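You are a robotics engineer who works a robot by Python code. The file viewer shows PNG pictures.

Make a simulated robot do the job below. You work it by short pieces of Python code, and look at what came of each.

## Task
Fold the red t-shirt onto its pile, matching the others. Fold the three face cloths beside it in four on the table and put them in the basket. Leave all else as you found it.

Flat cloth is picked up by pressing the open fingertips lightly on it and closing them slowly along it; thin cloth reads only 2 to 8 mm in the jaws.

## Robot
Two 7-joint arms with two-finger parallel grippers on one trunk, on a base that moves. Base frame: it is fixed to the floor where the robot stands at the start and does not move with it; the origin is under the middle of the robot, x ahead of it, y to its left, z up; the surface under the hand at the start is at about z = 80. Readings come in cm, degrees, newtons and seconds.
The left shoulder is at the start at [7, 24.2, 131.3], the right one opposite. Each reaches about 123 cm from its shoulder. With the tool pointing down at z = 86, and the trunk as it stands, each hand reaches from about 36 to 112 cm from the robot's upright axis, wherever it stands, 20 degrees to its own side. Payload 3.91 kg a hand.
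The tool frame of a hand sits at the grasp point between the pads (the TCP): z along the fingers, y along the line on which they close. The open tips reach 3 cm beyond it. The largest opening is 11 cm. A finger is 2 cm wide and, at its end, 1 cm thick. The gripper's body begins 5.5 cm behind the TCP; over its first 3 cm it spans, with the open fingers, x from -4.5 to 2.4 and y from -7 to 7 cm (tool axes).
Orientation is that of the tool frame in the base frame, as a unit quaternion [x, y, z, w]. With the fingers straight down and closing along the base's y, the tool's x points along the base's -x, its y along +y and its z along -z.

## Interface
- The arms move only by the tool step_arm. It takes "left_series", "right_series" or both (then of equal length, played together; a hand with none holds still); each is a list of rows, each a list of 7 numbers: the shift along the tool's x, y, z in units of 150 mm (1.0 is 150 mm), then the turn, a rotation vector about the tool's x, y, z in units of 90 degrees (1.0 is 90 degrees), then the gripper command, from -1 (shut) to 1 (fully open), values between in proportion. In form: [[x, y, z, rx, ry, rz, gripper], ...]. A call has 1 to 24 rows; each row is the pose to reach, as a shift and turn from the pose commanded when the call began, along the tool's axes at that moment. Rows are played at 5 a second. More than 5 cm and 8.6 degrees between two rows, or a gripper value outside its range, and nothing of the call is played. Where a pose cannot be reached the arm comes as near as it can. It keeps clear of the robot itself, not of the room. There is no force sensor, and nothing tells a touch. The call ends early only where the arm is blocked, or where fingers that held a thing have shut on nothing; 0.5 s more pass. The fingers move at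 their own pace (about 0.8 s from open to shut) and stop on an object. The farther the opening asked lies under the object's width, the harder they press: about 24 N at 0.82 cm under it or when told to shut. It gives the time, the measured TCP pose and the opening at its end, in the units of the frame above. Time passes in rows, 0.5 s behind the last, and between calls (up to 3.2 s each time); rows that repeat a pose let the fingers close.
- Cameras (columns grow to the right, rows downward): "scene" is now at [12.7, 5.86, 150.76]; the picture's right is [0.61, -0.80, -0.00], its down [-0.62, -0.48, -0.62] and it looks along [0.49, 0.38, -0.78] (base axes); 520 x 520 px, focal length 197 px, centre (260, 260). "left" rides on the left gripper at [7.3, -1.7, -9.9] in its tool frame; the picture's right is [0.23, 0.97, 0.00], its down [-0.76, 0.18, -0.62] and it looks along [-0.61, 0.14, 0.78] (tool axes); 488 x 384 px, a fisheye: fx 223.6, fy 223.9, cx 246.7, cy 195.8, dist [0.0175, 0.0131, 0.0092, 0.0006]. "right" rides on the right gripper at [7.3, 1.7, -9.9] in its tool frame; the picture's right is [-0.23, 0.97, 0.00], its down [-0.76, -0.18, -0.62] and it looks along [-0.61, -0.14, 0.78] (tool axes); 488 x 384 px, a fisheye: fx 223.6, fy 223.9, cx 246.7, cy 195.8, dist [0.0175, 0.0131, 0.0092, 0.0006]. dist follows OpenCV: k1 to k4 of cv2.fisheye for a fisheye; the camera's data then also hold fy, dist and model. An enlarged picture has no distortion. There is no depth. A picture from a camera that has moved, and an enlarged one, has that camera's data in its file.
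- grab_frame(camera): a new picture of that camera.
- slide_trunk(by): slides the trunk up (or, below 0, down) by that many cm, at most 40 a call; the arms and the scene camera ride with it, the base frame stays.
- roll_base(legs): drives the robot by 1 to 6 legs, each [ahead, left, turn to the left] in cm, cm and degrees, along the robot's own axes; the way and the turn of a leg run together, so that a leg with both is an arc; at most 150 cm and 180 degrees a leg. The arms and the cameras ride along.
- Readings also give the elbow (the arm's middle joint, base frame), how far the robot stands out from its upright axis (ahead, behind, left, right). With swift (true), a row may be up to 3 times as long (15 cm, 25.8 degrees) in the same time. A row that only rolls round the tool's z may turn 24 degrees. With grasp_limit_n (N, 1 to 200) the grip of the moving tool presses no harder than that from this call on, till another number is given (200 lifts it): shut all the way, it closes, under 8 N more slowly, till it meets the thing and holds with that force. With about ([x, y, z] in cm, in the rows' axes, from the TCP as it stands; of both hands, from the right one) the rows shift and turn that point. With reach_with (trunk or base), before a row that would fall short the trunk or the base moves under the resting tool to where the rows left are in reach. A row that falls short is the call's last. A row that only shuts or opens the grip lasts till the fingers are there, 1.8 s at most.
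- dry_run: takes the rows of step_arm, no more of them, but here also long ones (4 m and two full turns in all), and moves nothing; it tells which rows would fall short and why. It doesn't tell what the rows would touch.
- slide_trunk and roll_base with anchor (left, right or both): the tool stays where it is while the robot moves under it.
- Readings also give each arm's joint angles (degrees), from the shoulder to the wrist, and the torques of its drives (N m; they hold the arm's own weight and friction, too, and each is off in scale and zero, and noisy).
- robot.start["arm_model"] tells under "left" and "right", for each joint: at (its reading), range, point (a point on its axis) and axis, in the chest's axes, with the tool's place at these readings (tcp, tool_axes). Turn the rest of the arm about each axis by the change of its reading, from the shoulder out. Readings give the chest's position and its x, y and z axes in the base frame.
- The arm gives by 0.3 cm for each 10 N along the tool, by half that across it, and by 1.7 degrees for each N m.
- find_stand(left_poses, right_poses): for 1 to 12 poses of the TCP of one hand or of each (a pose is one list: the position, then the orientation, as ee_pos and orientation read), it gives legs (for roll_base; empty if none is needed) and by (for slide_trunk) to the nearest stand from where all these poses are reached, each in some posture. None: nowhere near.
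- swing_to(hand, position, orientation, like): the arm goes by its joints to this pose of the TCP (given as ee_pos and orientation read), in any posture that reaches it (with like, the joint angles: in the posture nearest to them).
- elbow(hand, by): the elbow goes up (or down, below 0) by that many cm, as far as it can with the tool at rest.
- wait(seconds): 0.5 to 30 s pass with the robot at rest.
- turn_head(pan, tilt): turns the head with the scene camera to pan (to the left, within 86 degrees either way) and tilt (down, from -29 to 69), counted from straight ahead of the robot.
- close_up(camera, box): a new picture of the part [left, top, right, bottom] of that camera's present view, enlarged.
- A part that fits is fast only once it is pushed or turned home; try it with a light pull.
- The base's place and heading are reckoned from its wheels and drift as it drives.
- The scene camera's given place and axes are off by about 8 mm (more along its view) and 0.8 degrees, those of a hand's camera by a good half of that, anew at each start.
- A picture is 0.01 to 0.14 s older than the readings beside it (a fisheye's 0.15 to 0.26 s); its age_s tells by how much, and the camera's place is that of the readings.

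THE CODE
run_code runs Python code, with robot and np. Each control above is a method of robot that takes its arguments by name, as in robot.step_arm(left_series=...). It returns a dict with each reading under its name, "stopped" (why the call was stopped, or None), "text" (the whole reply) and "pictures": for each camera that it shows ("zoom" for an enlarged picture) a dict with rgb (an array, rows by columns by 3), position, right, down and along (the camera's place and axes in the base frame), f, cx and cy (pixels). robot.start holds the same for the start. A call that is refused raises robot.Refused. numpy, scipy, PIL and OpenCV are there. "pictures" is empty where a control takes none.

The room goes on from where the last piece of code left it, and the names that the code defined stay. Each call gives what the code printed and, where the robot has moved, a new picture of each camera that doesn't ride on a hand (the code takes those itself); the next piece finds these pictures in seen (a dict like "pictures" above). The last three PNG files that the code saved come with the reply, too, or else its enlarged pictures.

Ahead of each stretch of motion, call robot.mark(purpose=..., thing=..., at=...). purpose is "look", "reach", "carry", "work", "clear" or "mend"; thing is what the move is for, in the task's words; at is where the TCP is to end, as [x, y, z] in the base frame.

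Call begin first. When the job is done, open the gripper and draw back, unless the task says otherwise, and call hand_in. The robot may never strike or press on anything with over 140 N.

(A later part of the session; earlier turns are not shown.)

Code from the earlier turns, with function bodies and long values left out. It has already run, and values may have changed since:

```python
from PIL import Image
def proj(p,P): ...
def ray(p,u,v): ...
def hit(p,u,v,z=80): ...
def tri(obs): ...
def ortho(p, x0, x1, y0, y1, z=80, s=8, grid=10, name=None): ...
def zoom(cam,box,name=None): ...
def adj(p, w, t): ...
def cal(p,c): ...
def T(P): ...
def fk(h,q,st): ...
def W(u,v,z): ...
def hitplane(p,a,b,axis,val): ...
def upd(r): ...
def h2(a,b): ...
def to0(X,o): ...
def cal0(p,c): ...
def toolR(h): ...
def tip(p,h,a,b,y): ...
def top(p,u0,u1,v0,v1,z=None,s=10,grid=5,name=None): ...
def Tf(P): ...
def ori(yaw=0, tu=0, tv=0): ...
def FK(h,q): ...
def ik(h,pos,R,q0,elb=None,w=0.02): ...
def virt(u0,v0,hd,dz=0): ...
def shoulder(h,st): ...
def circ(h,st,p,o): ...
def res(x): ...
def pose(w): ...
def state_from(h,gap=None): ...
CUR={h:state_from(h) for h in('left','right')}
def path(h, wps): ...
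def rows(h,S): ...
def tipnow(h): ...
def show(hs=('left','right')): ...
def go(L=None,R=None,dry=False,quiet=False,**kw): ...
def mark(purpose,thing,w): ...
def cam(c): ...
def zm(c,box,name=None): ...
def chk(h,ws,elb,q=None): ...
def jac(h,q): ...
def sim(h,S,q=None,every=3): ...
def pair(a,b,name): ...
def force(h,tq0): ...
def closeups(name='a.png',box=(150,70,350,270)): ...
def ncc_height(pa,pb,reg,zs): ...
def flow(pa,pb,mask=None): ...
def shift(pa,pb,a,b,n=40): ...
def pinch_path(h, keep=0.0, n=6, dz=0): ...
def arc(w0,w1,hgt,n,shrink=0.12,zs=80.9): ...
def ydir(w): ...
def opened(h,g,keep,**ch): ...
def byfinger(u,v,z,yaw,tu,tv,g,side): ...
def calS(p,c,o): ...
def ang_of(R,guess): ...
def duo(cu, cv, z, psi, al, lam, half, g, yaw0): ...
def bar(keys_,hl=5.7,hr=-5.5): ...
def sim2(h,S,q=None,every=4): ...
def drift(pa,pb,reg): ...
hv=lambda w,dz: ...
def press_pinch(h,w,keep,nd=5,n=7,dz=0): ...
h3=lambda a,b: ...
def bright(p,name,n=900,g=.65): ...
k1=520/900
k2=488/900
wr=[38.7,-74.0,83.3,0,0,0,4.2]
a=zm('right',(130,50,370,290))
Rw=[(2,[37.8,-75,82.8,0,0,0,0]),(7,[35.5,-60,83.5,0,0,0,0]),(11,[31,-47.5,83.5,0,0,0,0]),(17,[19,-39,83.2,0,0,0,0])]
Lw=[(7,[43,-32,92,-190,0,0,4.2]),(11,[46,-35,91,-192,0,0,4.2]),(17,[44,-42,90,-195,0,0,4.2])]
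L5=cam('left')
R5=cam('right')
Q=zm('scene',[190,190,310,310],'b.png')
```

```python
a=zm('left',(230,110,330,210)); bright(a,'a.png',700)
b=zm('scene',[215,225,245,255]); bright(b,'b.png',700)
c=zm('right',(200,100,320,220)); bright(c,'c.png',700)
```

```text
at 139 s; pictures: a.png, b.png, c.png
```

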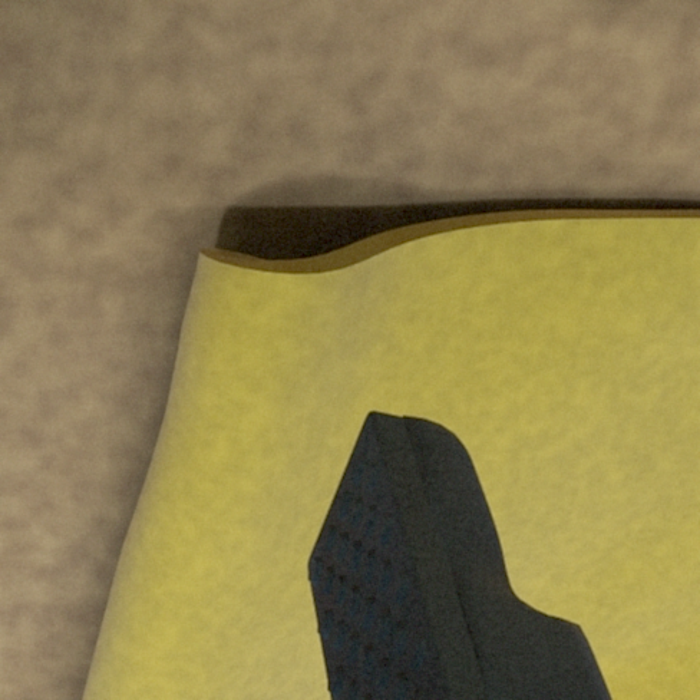

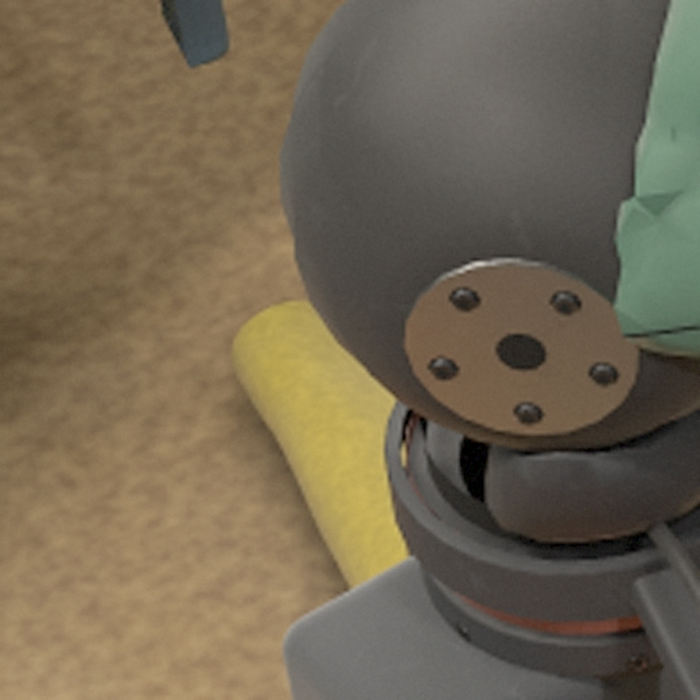

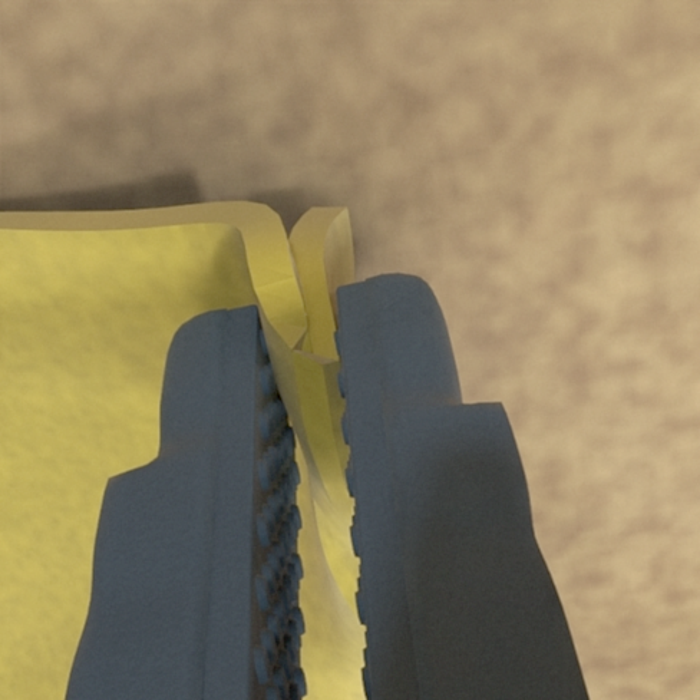

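```python
Lw=[(5,[40.8,-51.8,83.5,-185,0,0,4.2]),(8,[40.8,-52.2,81.0,-185,0,0,4.2]),(13,[40.4,-57,81.0,-185,0,0,4.2]),(15,[40.4,-56,84.5,-185,0,0,4.2]),(19,[41.5,-45,85,-185,0,0,4.2])]
Rw=[(8,[19,-39,83.2,0,0,0,0]),(13,[18.8,-43.5,84.5,-4,0,0,0]),(19,[18.8,-43.5,83.0,-5,0,0,0])]
mark('mend','yellow face cloth, tucked corner',Lw[-1][1])
go(Lw,Rw,dry=True); go(Lw,Rw)
L5=cam('left'); R5=cam('right'); pair(L5,R5,'a.png'); Q=zm('scene',[190,190,310,310],'b.png')
Image.fromarray(np.hstack([top(Q,10,56,-76,-30,z=81.2,s=14),top(L5,10,56,-76,-30,z=81.2,s=14)])).save('c.png')
```

```text
left max step 4.0 cm 3.1 deg, rows 19
right max step 1.4 cm 1.1 deg, rows 19
every row is in reach
left tip [ 41.44 -44.78  85.18] cmd [  41.5  -45.    85.  -185.     0.     0.     4.2] gap 4.23 elbow [ 28.4   4.2 111.8] q [66.9, 21.7, -77.6, 72.5, 68.1, -86.2, -105.1] tq [52.66, 0.53, 15.16, 2.0, 0.49, -0.4, -0.15]
right tip [ 18.73 -43.55  83.02] cmd [ 18.8 -43.5  83.   -5.    0.    0.    0. ] gap 0.71 elbow [-19.3 -72.9 120.8] q [78.4, 32.0, -104.0, 102.7, 74.9, -72.7, 48.1] tq [51.37, 3.58, 15.01, 1.63, 0.69, 0.49, 0.22]
at 143 s; pictures: scene, a.png, b.png, c.png
```

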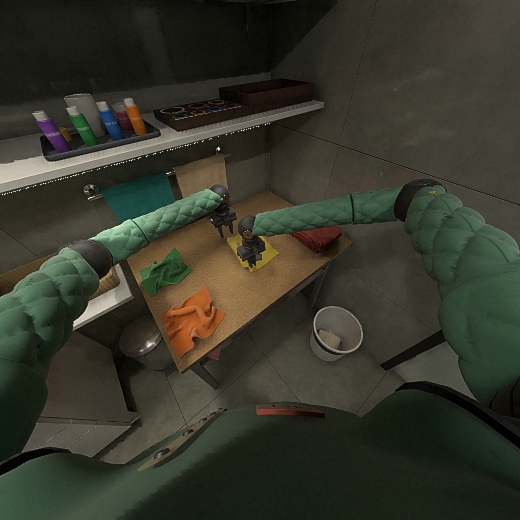

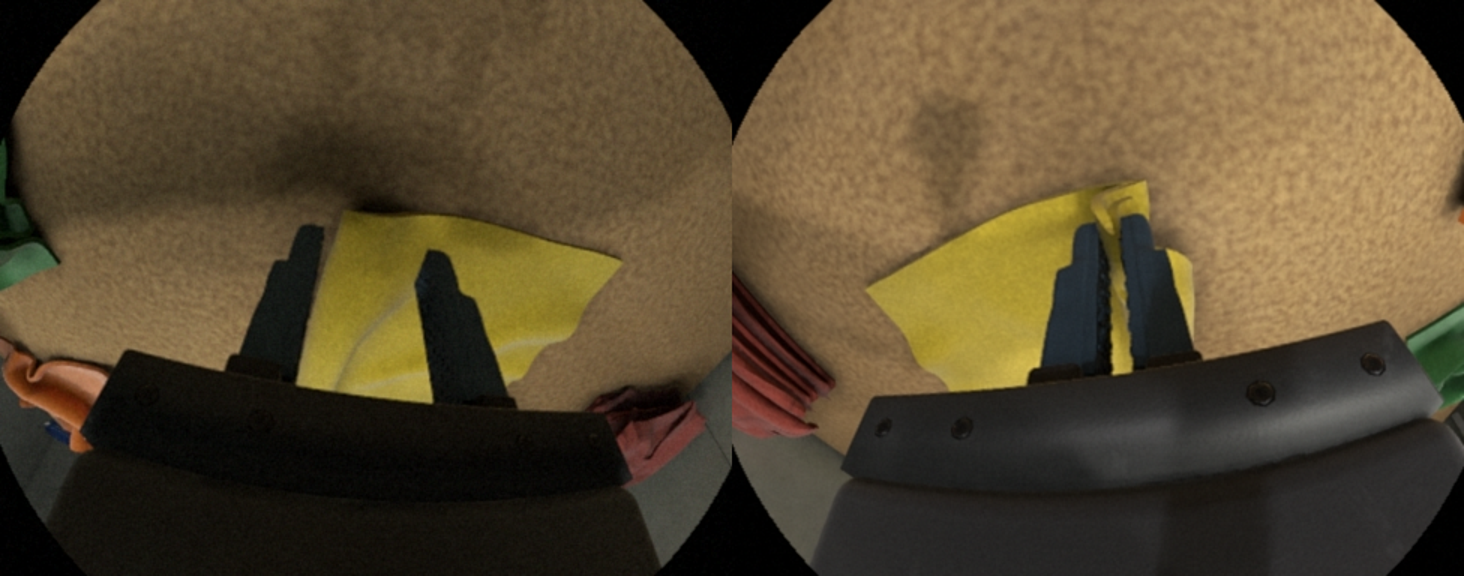

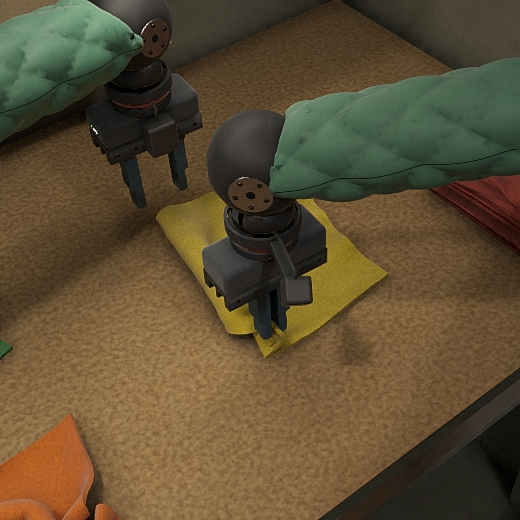

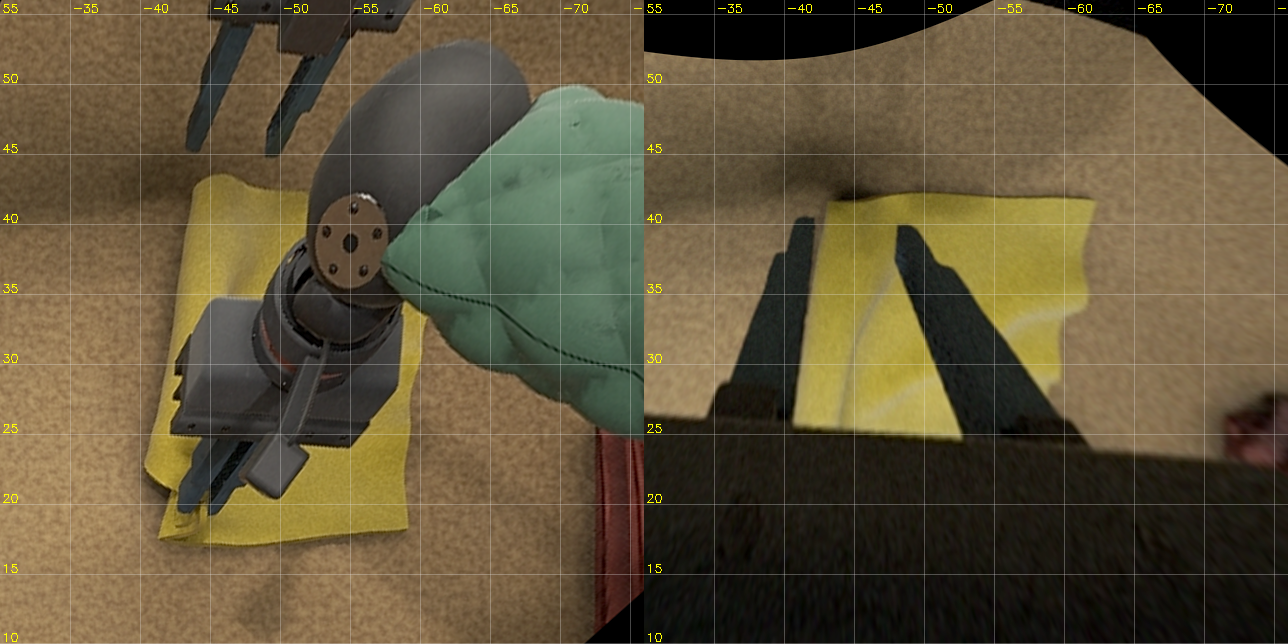

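```python
Lw=[(4,[40.6,-51.0,83.5,-185,0,0,4.2]),(7,[40.6,-51.4,80.65,-185,0,0,4.2]),(8,[40.6,-51.4,80.65,-185,0,0,4.2]),(14,[40.2,-56.5,80.65,-185,0,0,4.2])]
Rw=[(8,[18.8,-41.5,84.0,-5,0,0,0]),(14,[18.8,-42.5,84.5,-5,0,0,0])]
go(Lw,Rw)
L5=cam('left'); R5=cam('right'); pair(L5,R5,'a.png'); Q=zm('scene',[190,190,310,310],'b.png')
Image.fromarray(np.hstack([top(Q,10,56,-76,-30,z=81.2,s=14),top(L5,10,56,-76,-30,z=81.2,s=14)])).save('c.png')
```

```text
left tip [ 40.07 -56.36  81.12] cmd [  40.2   -56.5    80.65 -185.      0.      0.      4.2 ] gap 4.27 elbow [ 23.4  -8.8 110.9] q [67.0, 6.8, -77.7, 52.2, 65.9, -82.8, -109.8] tq [51.67, -4.29, 10.38, 2.42, 0.54, 0.58, -0.07]
right tip [ 18.7  -42.59  84.52] cmd [ 18.8 -42.5  84.5  -5.    0.    0.    0. ] gap 0.71 elbow [-18.9 -72.7 121.2] q [78.9, 31.7, -103.2, 103.9, 75.2, -73.9, 49.3] tq [51.83, 3.52, 15.26, 2.3, 0.81, 0.48, 0.15]
at 147 s; pictures: scene, a.png, b.png, c.png
```

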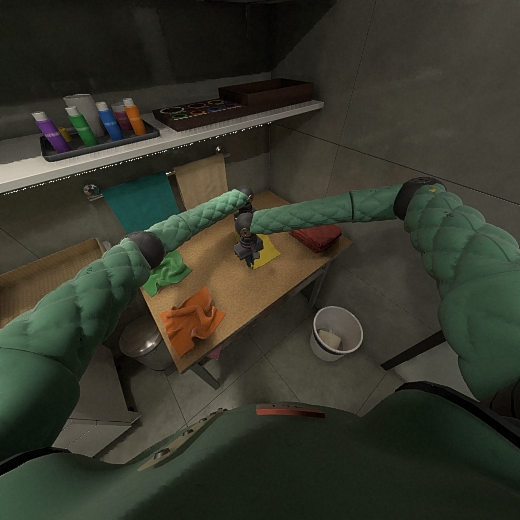

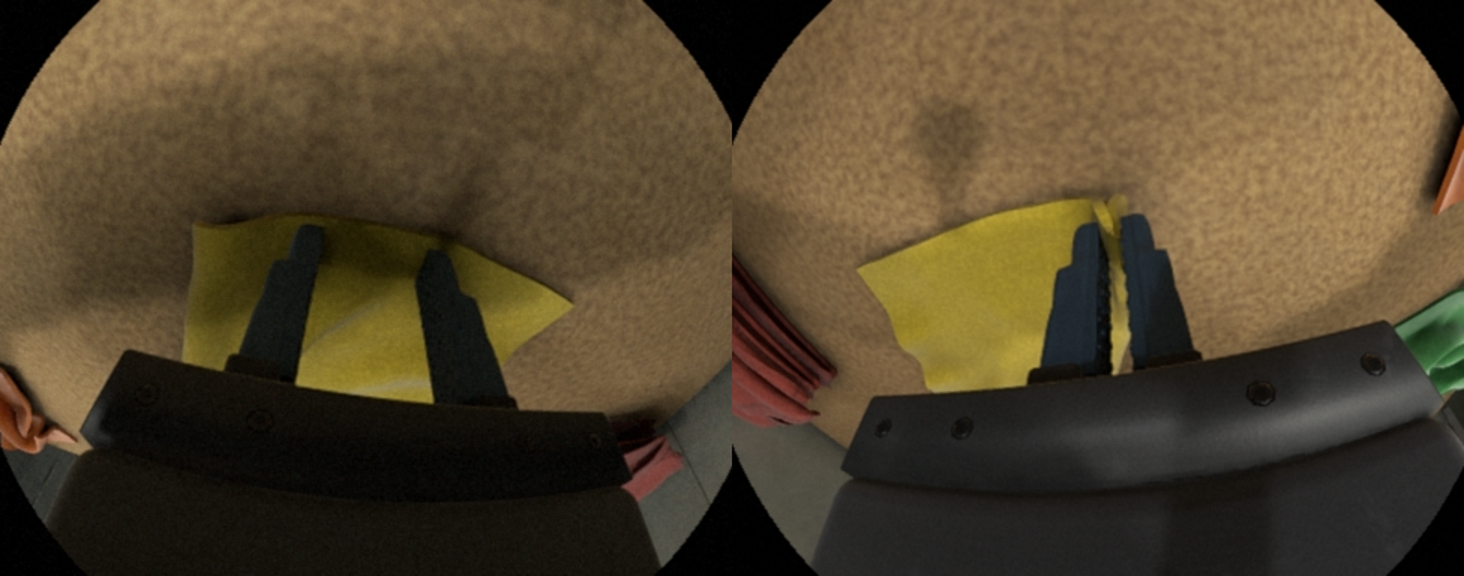

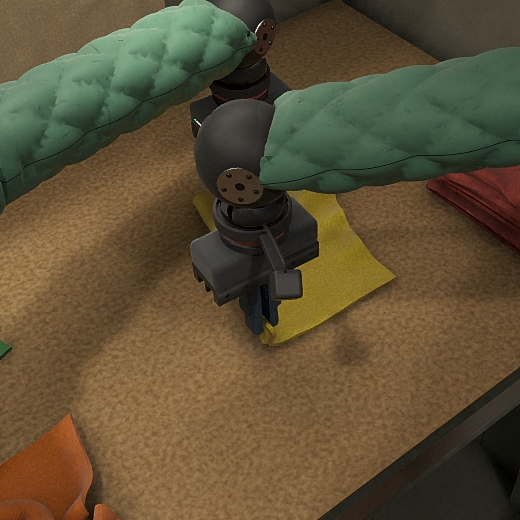

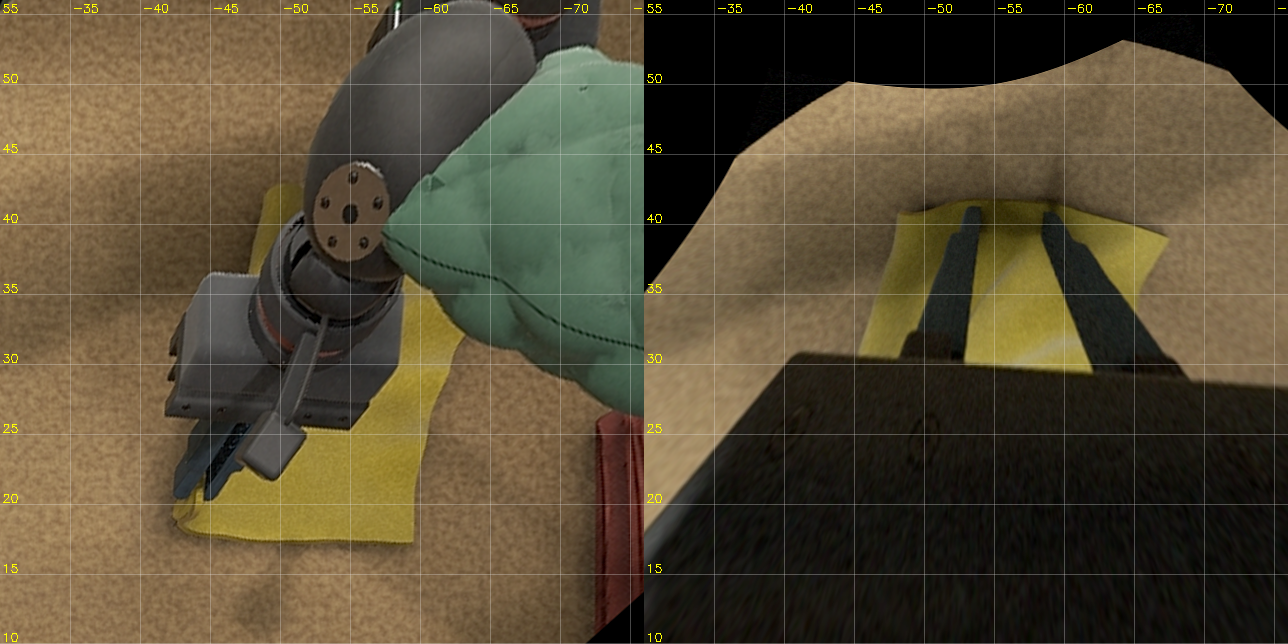

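```python
P=pinch_path('left',-1,n=6); sv=CUR['left'].copy(); CUR['left']=P[-1].copy()
U=path('left',[(7,[40.6,-49.5,88.5,-185,0,0,0])]); CUR['left']=sv
SR=np.vstack([np.repeat(CUR['right'][None],len(P),0),path('right',[(7,[18.8,-41,86,-5,0,0,0])])])
go(np.vstack([P,U]),SR)
L5=cam('left'); R5=cam('right'); pair(L5,R5,'a.png'); Q=zm('scene',[190,190,310,310],'b.png')
```

```text
left tip [ 40.51 -49.27  88.63] cmd [  40.6  -49.5   88.5 -185.     0.     0.     0. ] gap 0.42 elbow [ 27.9   0.2 113.1] q [68.8, 17.5, -76.4, 69.4, 68.3, -88.5, -104.6] tq [54.0, 0.02, 15.25, 2.06, 0.33, -0.19, -0.15]
right tip [ 18.78 -41.03  86.05] cmd [ 18.8 -41.   86.   -5.    0.    0.    0. ] gap 0.71 elbow [-18.1 -72.5 122.1] q [79.9, 30.9, -103.1, 105.1, 76.0, -74.7, 51.0] tq [52.17, 2.85, 15.68, 1.5, 0.74, 0.47, 0.23]
at 150 s; pictures: scene, a.png, b.png
```

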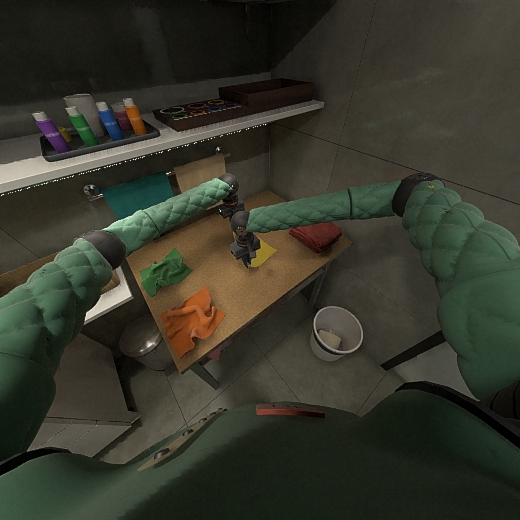

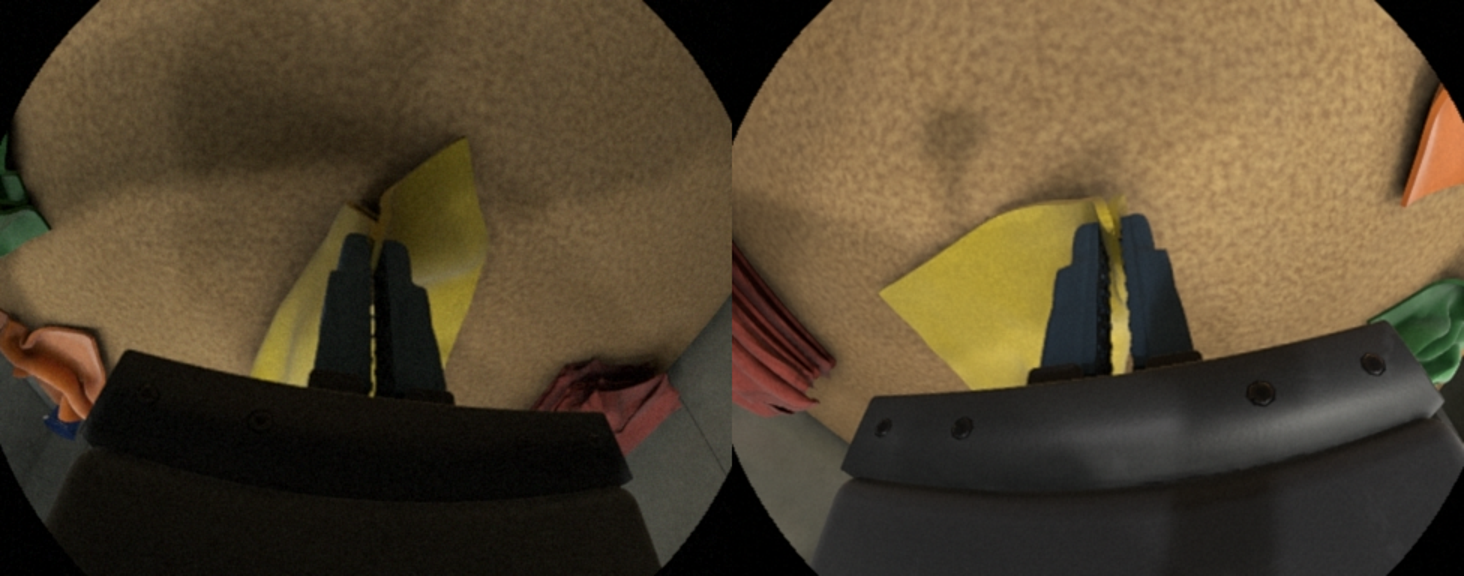

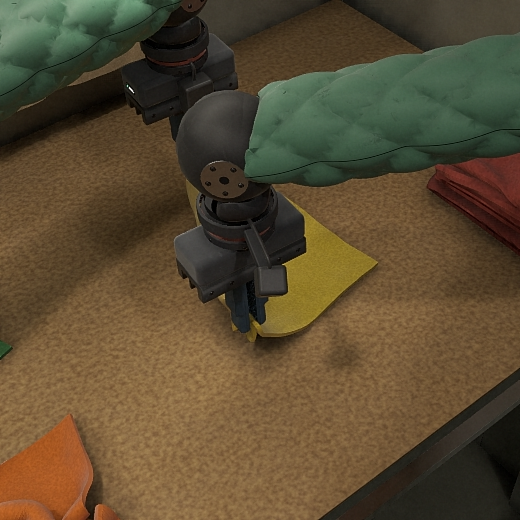

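```python
a=zm('left',(180,70,340,230)); bright(a,'a.png',800)
```

```text
at 150 s; pictures: a.png
```

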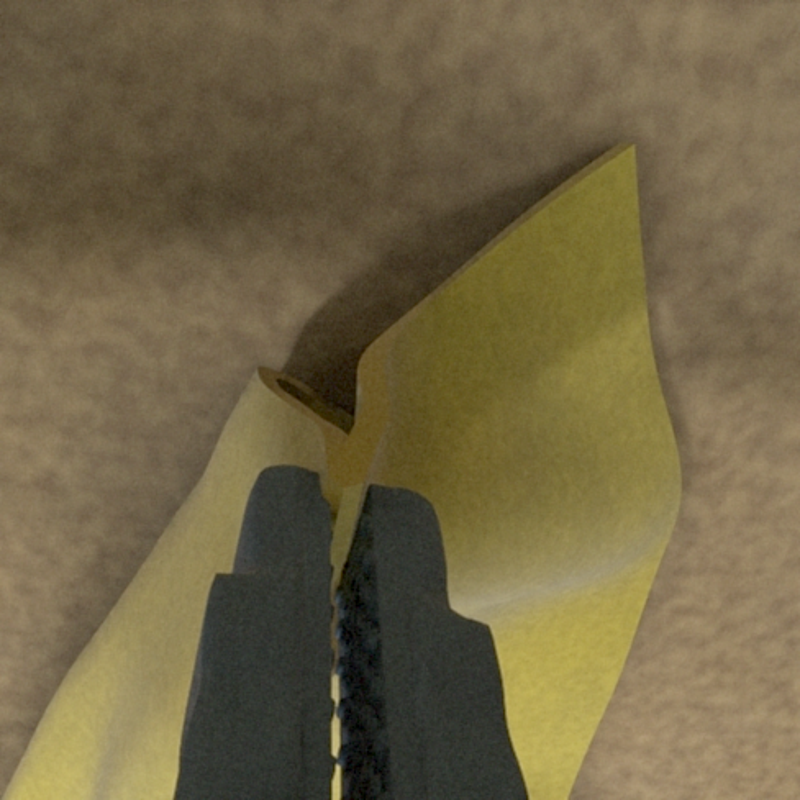

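```python
go([(6,[40.3,-50.5,95,-185,0,0,0])],[(6,[19.2,-42.5,92,-5,0,0,0])])
L5=cam('left'); R5=cam('right'); pair(L5,R5,'a.png'); Q=zm('scene',[190,180,310,300],'b.png')
a=zm('left',(160,50,340,230)); bright(a,'c.png',700)
```

```text
left tip [ 40.24 -50.28  95.19] cmd [  40.3  -50.5   95.  -185.     0.     0.     0. ] gap 0.42 elbow [ 28.8  -0.5 116.2] q [72.3, 17.3, -75.3, 71.1, 70.6, -92.3, -103.2] tq [54.51, -0.06, 15.46, 1.21, 0.28, -0.23, -0.15]
right tip [ 19.08 -42.57  92.03] cmd [ 19.2 -42.5  92.   -5.    0.    0.    0. ] gap 0.71 elbow [-19.1 -73.6 125.4] q [83.7, 32.7, -101.1, 106.9, 80.0, -77.6, 49.7] tq [52.11, 2.27, 15.45, 0.79, 0.59, 0.52, 0.26]
at 153 s; pictures: scene, a.png, b.png, c.png
```

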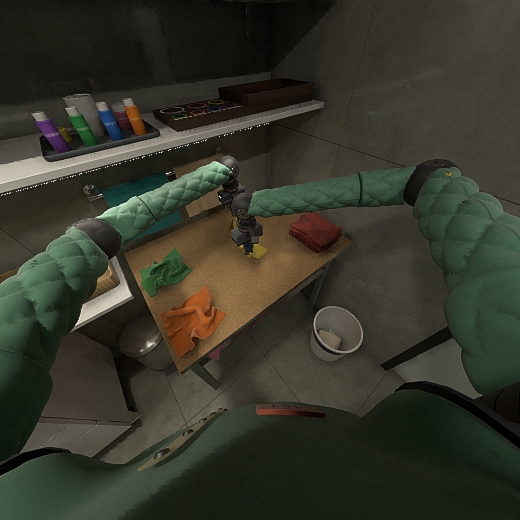

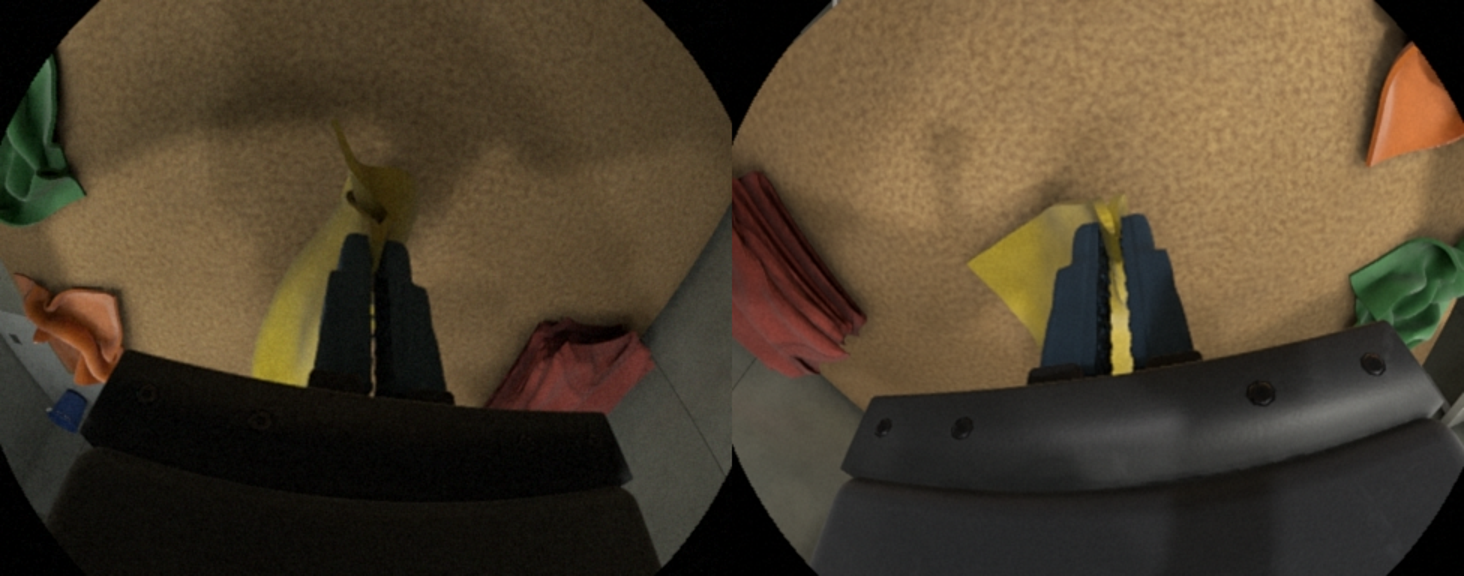

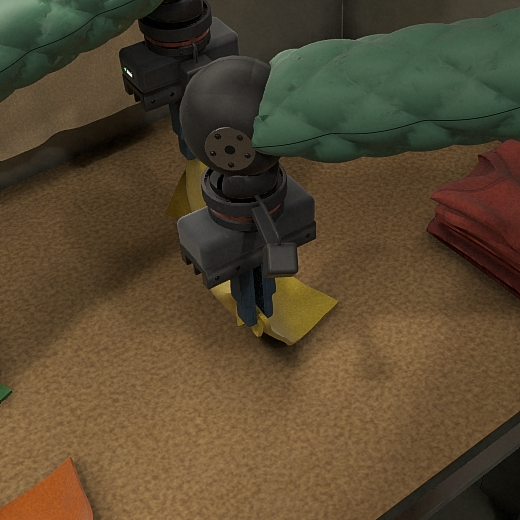

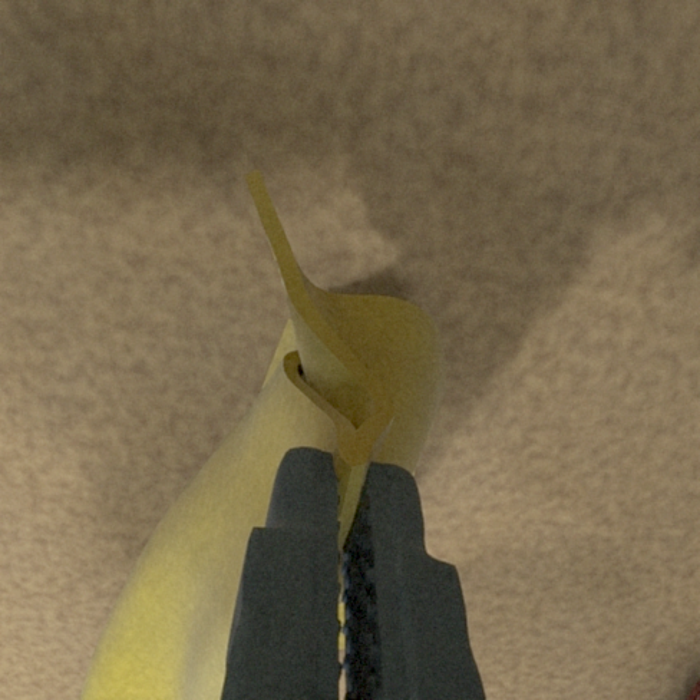

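```python
Lw=[(3,[40.3,-50.5,95,-185,0,0,4.2]),(8,[42,-38,96,-170,0,0,6]),(14,[40,-28,96,-150,0,0,6])]
Rw=[(2,[19.2,-42.5,92.5,-5,0,0,0]),(14,[20,-54,111,5,12,0,0])]
go(Lw,Rw,dry=True); sim2('right',path('right',Rw),every=7)
mark('mend','yellow face cloth, hang it out',Rw[-1][1])
go(Lw,Rw)
L5=cam('left'); R5=cam('right'); pair(L5,R5,'a.png'); Q=zm('scene',[205,175,315,285]); bright(Q,'b.png')
```

```text
left max step 3.3 cm 4.0 deg, rows 14
right max step 3.1 cm 2.3 deg, rows 14
every row is in reach
   right 7 [ 87.  35. -99. 108.  82. -79.  46.] err 0.0 elb [-20.9 -75.8 127.5] wrist [ 17.7 -45.1 118.9] cam [  9.4 -44.1 108.8]
   right 14 [ 94.  44. -94. 109.  85. -79.  30.] err 0.0 elb [-28.8 -79.3 133.6] wrist [ 14.7 -54.6 132.4] cam [  8.2 -54.8 121.1]
left tip [ 39.91 -27.67  96.1 ] cmd [  40.  -28.   96. -150.    0.    0.    6.] gap 6.0 elbow [ 29.9  22.2 114.2] q [65.2, 40.7, -69.5, 97.7, 71.6, -95.3, -66.7] tq [44.65, 6.56, 16.32, 0.83, 0.43, -0.23, -0.16]
right tip [ 19.82 -54.09 111.03] cmd [ 20. -54. 111.   5.  12.   0.   0.] gap 0.71 elbow [-29.2 -78.3 134.1] q [94.3, 44.7, -93.8, 110.0, 85.3, -78.0, 30.0] tq [49.91, 0.04, 16.97, -2.59, 0.6, 0.7, 0.2]
at 159 s; pictures: scene, a.png, b.png
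```

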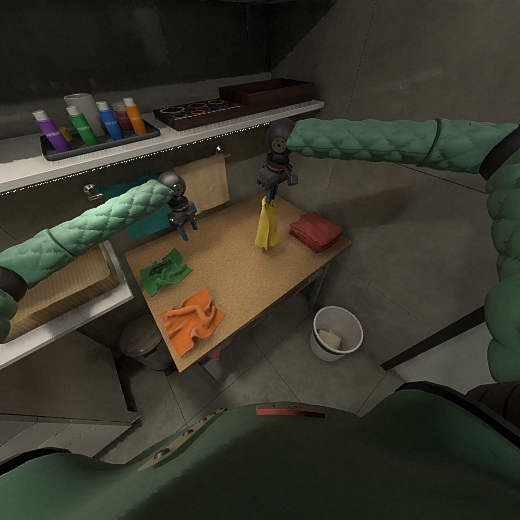

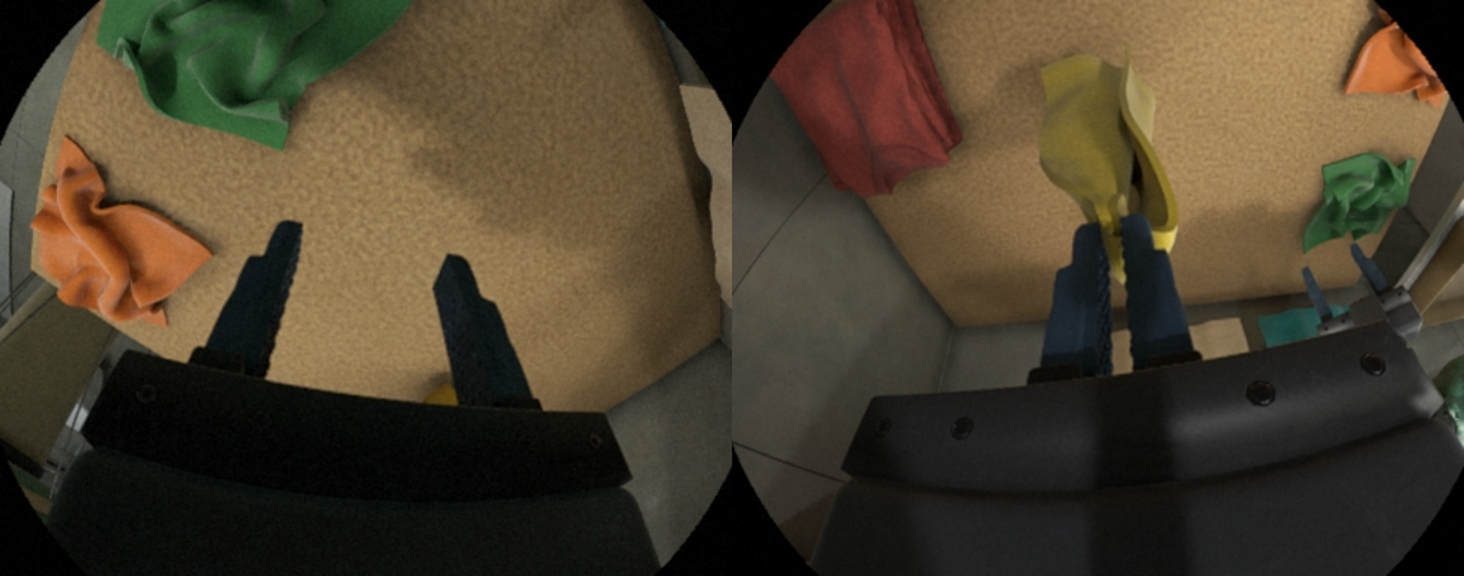

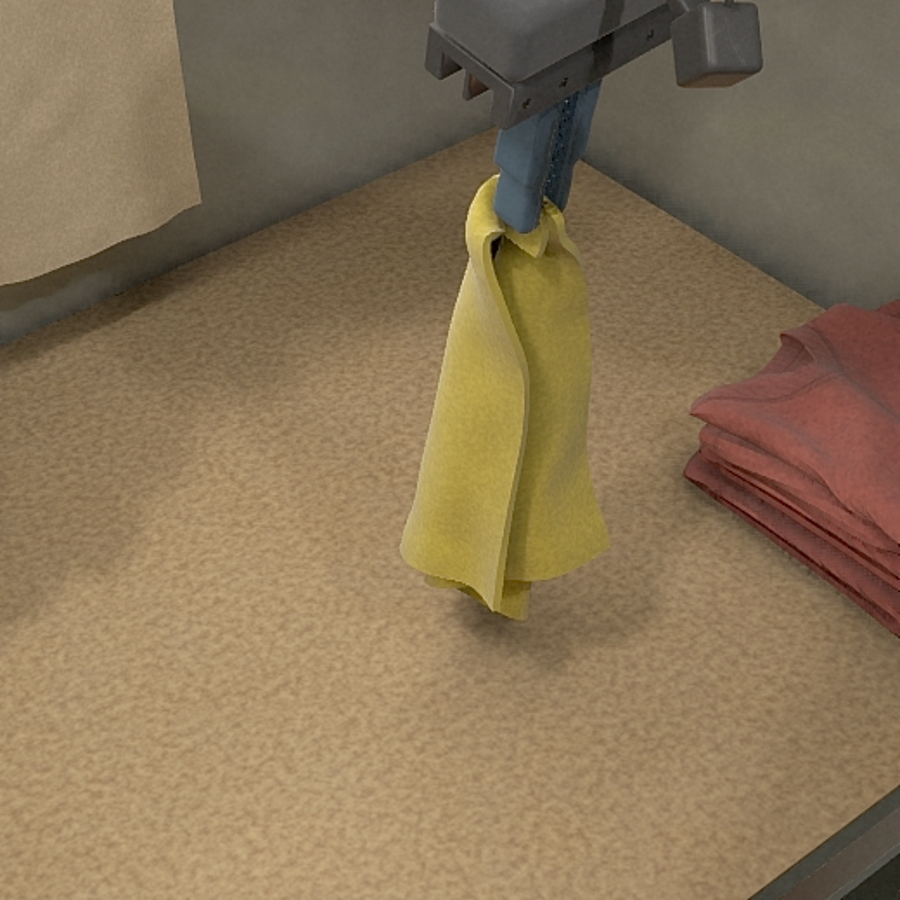

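```python
a=zm('right',(190,10,320,200)); bright(a,'a.png',900)
Q=zm('scene',[245,215,290,260]); bright(Q,'b.png')
```

```text
at 161 s; pictures: a.png, b.png
```

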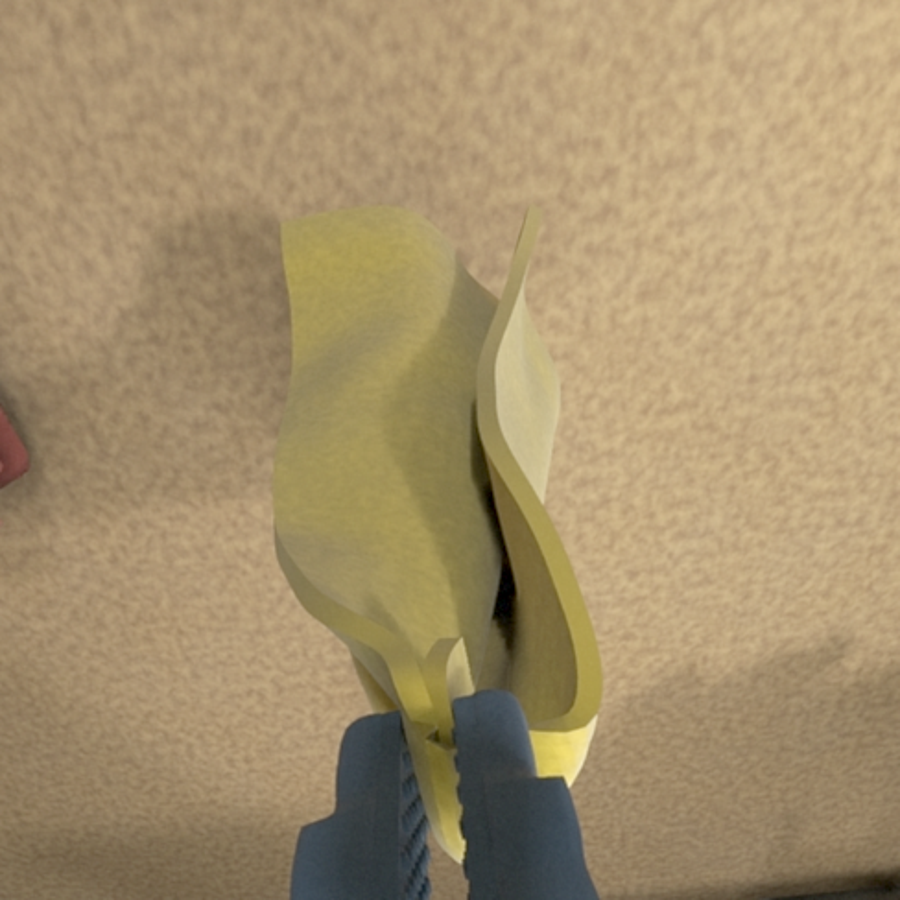

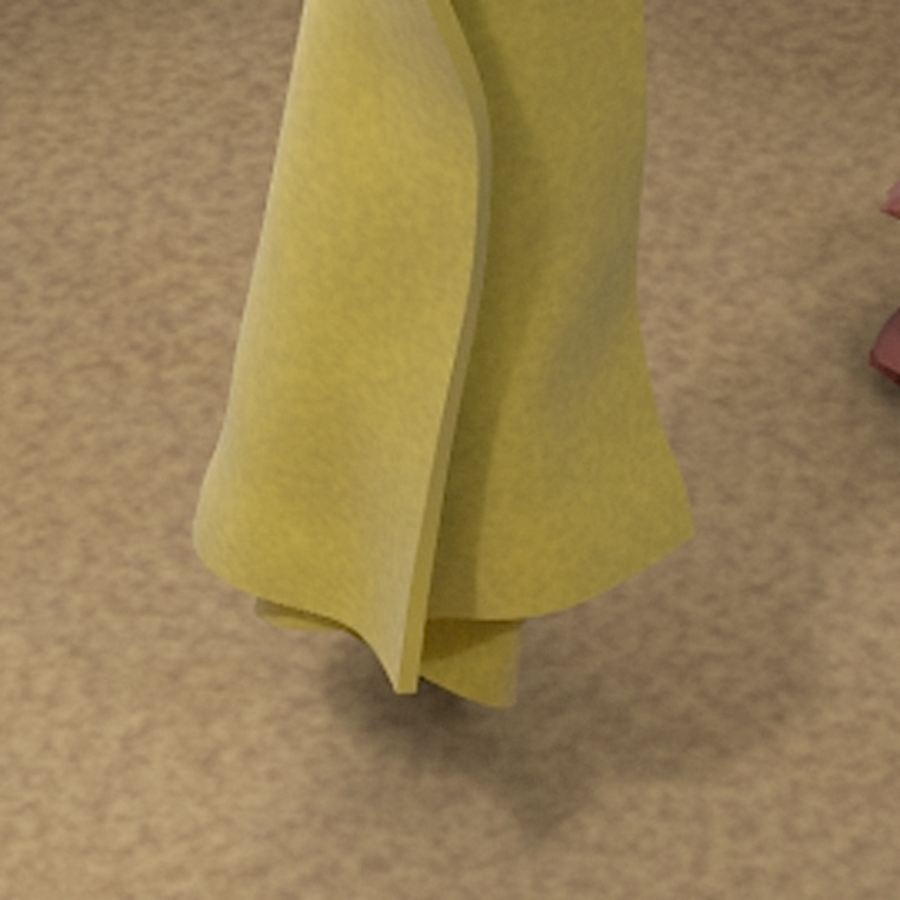

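```python
def t2(p,q): 
    X,e=tri([(Q,p[0]*k1,p[1]*k1),(a,q[0]*k2,q[1]*k2)]); return Tf(X).round(1),e
print('B',t2((406,692),(533,208)),'D',t2((694,535),(282,222)))
print('edge',t2((482,120),(487,420)),t2((450,420),(512,290)),'side',t2((196,530),(558,390)),t2((350,627),(532,325)))
```

```text
B (array([ 17.1, -49.5,  90.6]), [array([5.9, 2.2]), array([2.5, 3.9])]) D (array([ 16.2, -56.9,  91.4]), [array([6.2, 1. ]), array([3.5, 3.6])])
edge (array([ 17.8, -52. , 103.9]), [array([10.9,  5.7]), array([6.1, 9.6])]) (array([ 17.3, -50.8,  97.4]), [array([7.9, 3.3]), array([3.8, 5.9])]) side (array([ 22.4, -48.5,  91.7]), [array([18.8,  9.9]), array([ 6.8, 11.5])]) (array([ 19.9, -49.7,  90.4]), [array([-3.2, -1.5]), array([-1.3, -2.1])])
at 161 s; pictures: none, as the robot has not moved
```

```python
def aim(u,v,z,phi,tilt,g,yaw=None): return [u,v,z,phi if yaw is None else yaw,tilt*np.cos(np.radians(phi)),tilt*np.sin(np.radians(phi)),g]
pre=aim(13.3,-47.9,94.3,-15,70,3.4)
Lw=[(11,[22,-33,97,-85,22,-18,4.5]),(18,[12.5,-43,95.5,-35,56,-19,3.6]),(23,pre)]
go(Lw,dry=True); q=sim2('left',path('left',Lw))
```

```text
left max step 2.5 cm 9.0 deg, rows 23
every row is in reach
   left 4 [ 60.  44. -66. 109.  66. -89. -38.] err 0.0 elb [ 28.2  25.2 111.9] wrist [ 31.4 -24.4 118.3] cam [ 38.  -19.4 108.1]
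   left 8 [ 55.  42. -64. 120.  52. -89.  -5.] err 0.0 elb [ 26.7  24.7 108.1] wrist [ 21.2 -24.2 117.3] cam [ 26.3 -18.7 106.5]
   left 12 [ 49.  35. -65. 126.  32. -97.  26.] err 0.0 elb [ 24.3  19.6 102.3] wrist [ 10.4 -26.7 115.3] cam [ 14.  -21.5 103.8]
   left 16 [  44.   21.  -73.  124.   -2. -108.   54.] err 0.0 elb [18.8  9.2 94.9] wrist [ -2.7 -33.7 109.2] cam [  1.4 -30.8  97.1]
   left 20 [  42.   14.  -77.  116.  -22. -108.   71.] err 0.0 elb [14.8  3.9 91.9] wrist [ -7.  -39.6 103.8] cam [ -1.5 -39.4  91.9]
   left 23 [  41.   11.  -77.  110.  -29. -106.   80.] err 0.0 elb [13.1  1.7 91.1] wrist [ -7.1 -43.  101.1] cam [ -1.  -44.1  89.6]
at 161 s; pictures: scene
```

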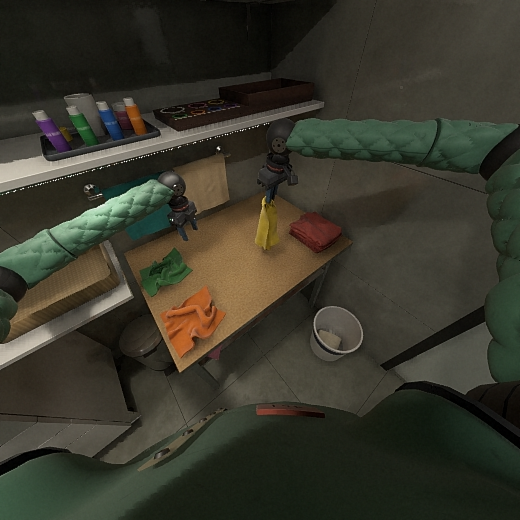

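```python
pre=aim(15.8,-46.0,98.0,-30,68,3.4)
Lw=[(11,[24,-32,99,-88,20,-22,4.5]),(18,[15,-41,99,-48,48,-29,3.6]),(23,pre)]
Rw=[(12,[20,-54,114,-20,12,0,0])]
go(Lw,Rw,dry=True); q=sim2('left',path('left',Lw),every=6)
mark('reach','yellow face cloth, second corner',aim(21.7,-49.4,95.3,-30,68,3.4))
go(Lw,Rw)
L5=cam('left'); R5=cam('right'); pair(L5,R5,'a.png'); Q=zm('scene',[225,185,305,265]); bright(Q,'b.png')
```

```text
left max step 2.3 cm 7.1 deg, rows 23
right max step 0.2 cm 2.1 deg, rows 23
every row is in reach
   left 6 [ 58.  44. -64. 115.  61. -88. -23.] err 0.0 elb [ 27.6  26.1 111. ] wrist [ 27.8 -23.3 119.2] cam [ 33.6 -18.1 108.6]
   left 12 [ 49.  39. -62. 127.  36. -90.  21.] err 0.0 elb [ 24.7  23.2 104. ] wrist [ 13.6 -23.8 117.1] cam [ 17.4 -19.5 105.2]
   left 18 [ 42.  23. -69. 126.  -5. -99.  53.] err 0.0 elb [18.4 11.5 94.3] wrist [ -1.2 -31.5 110.6] cam [  3.3 -30.7  98.3]
   left 23 [ 38.  18. -70. 119. -22. -92.  69.] err 0.0 elb [14.8  8.6 91. ] wrist [ -2.4 -36.1 105.6] cam [  2.8 -38.5  93.8]
left tip [ 15.76 -45.69  98.15] cmd [ 15.8  -46.    98.   -30.    58.89 -34.     3.4 ] gap 3.3 elbow [15.4  9.3 91.5] q [39.0, 18.9, -69.6, 119.8, -21.5, -92.5, 69.0] tq [32.49, -1.74, 10.9, 7.74, -0.42, 0.06, -0.12]
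right tip [ 19.89 -54.05 114.  ] cmd [ 20. -54. 114. -20.  12.   0.   0.] gap 0.7 elbow [-28.9 -78.2 134.7] q [94.9, 44.4, -91.5, 109.7, 86.6, -80.3, 54.7] tq [49.66, 0.28, 17.01, -2.81, 0.5, 0.58, 0.21]
at 168 s; pictures: scene, a.png, b.png
```

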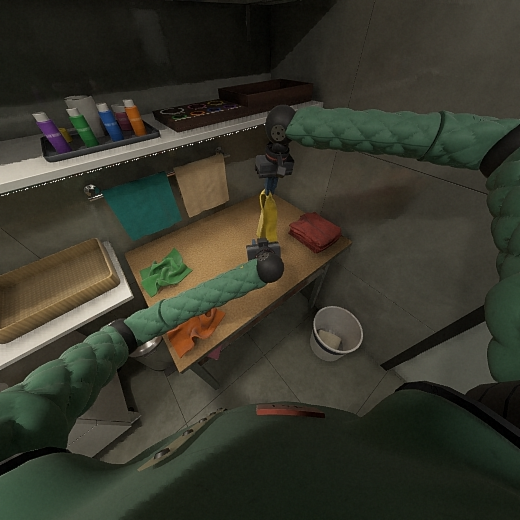

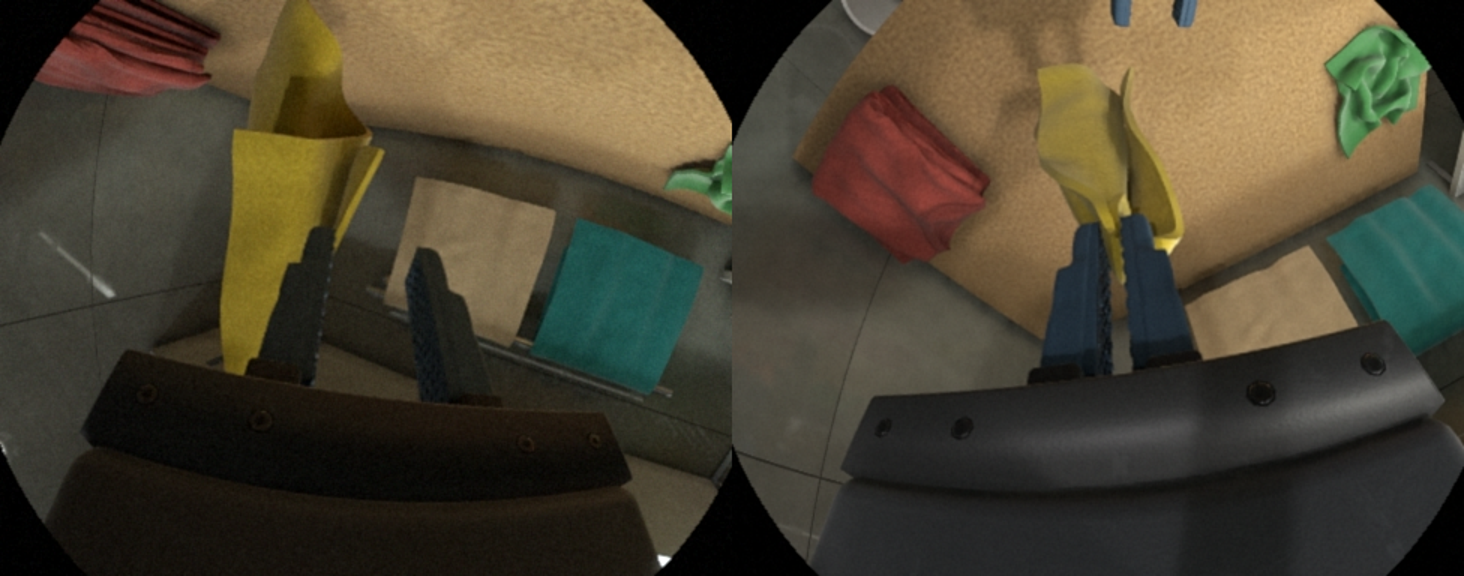

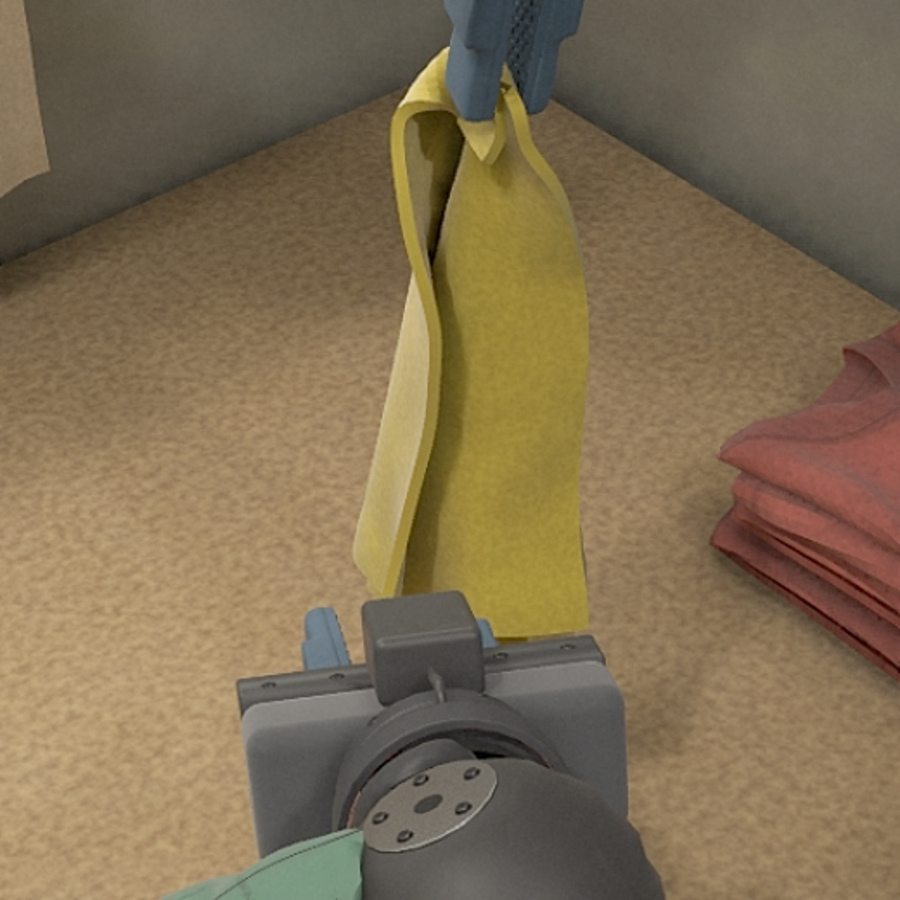

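```python
X,e=tri([(L5,*h3(380,151)),(R5,*h3(1129-732,69))]); print('B',Tf(X).round(2),e)
X2,e=tri([(L5,*h3(234,131)),(R5,*h3(1039-732,69))]); print('D',Tf(X2).round(2),e)
a=zm('left',(140,40,320,220)); bright(a,'a.png',700)
b=zm('right',(190,0,330,140)); bright(b,'b.png',700)
for z in (94,96,98): print(z,T(hit(R5,*h3(1124-732,95),z)))
```

```text
B [ 20.15 -48.75  92.88] [array([-1.4, -0.6]), array([ 1., -0.])]
D [ 15.38 -55.4   93.43] [array([0.5, 0.1]), array([-0.3, -0.1])]
94 [ 21.7 -50.6  94. ]
96 [ 21.  -50.6  96. ]
98 [ 20.3 -50.6  98. ]
at 168 s; pictures: a.png, b.png
```

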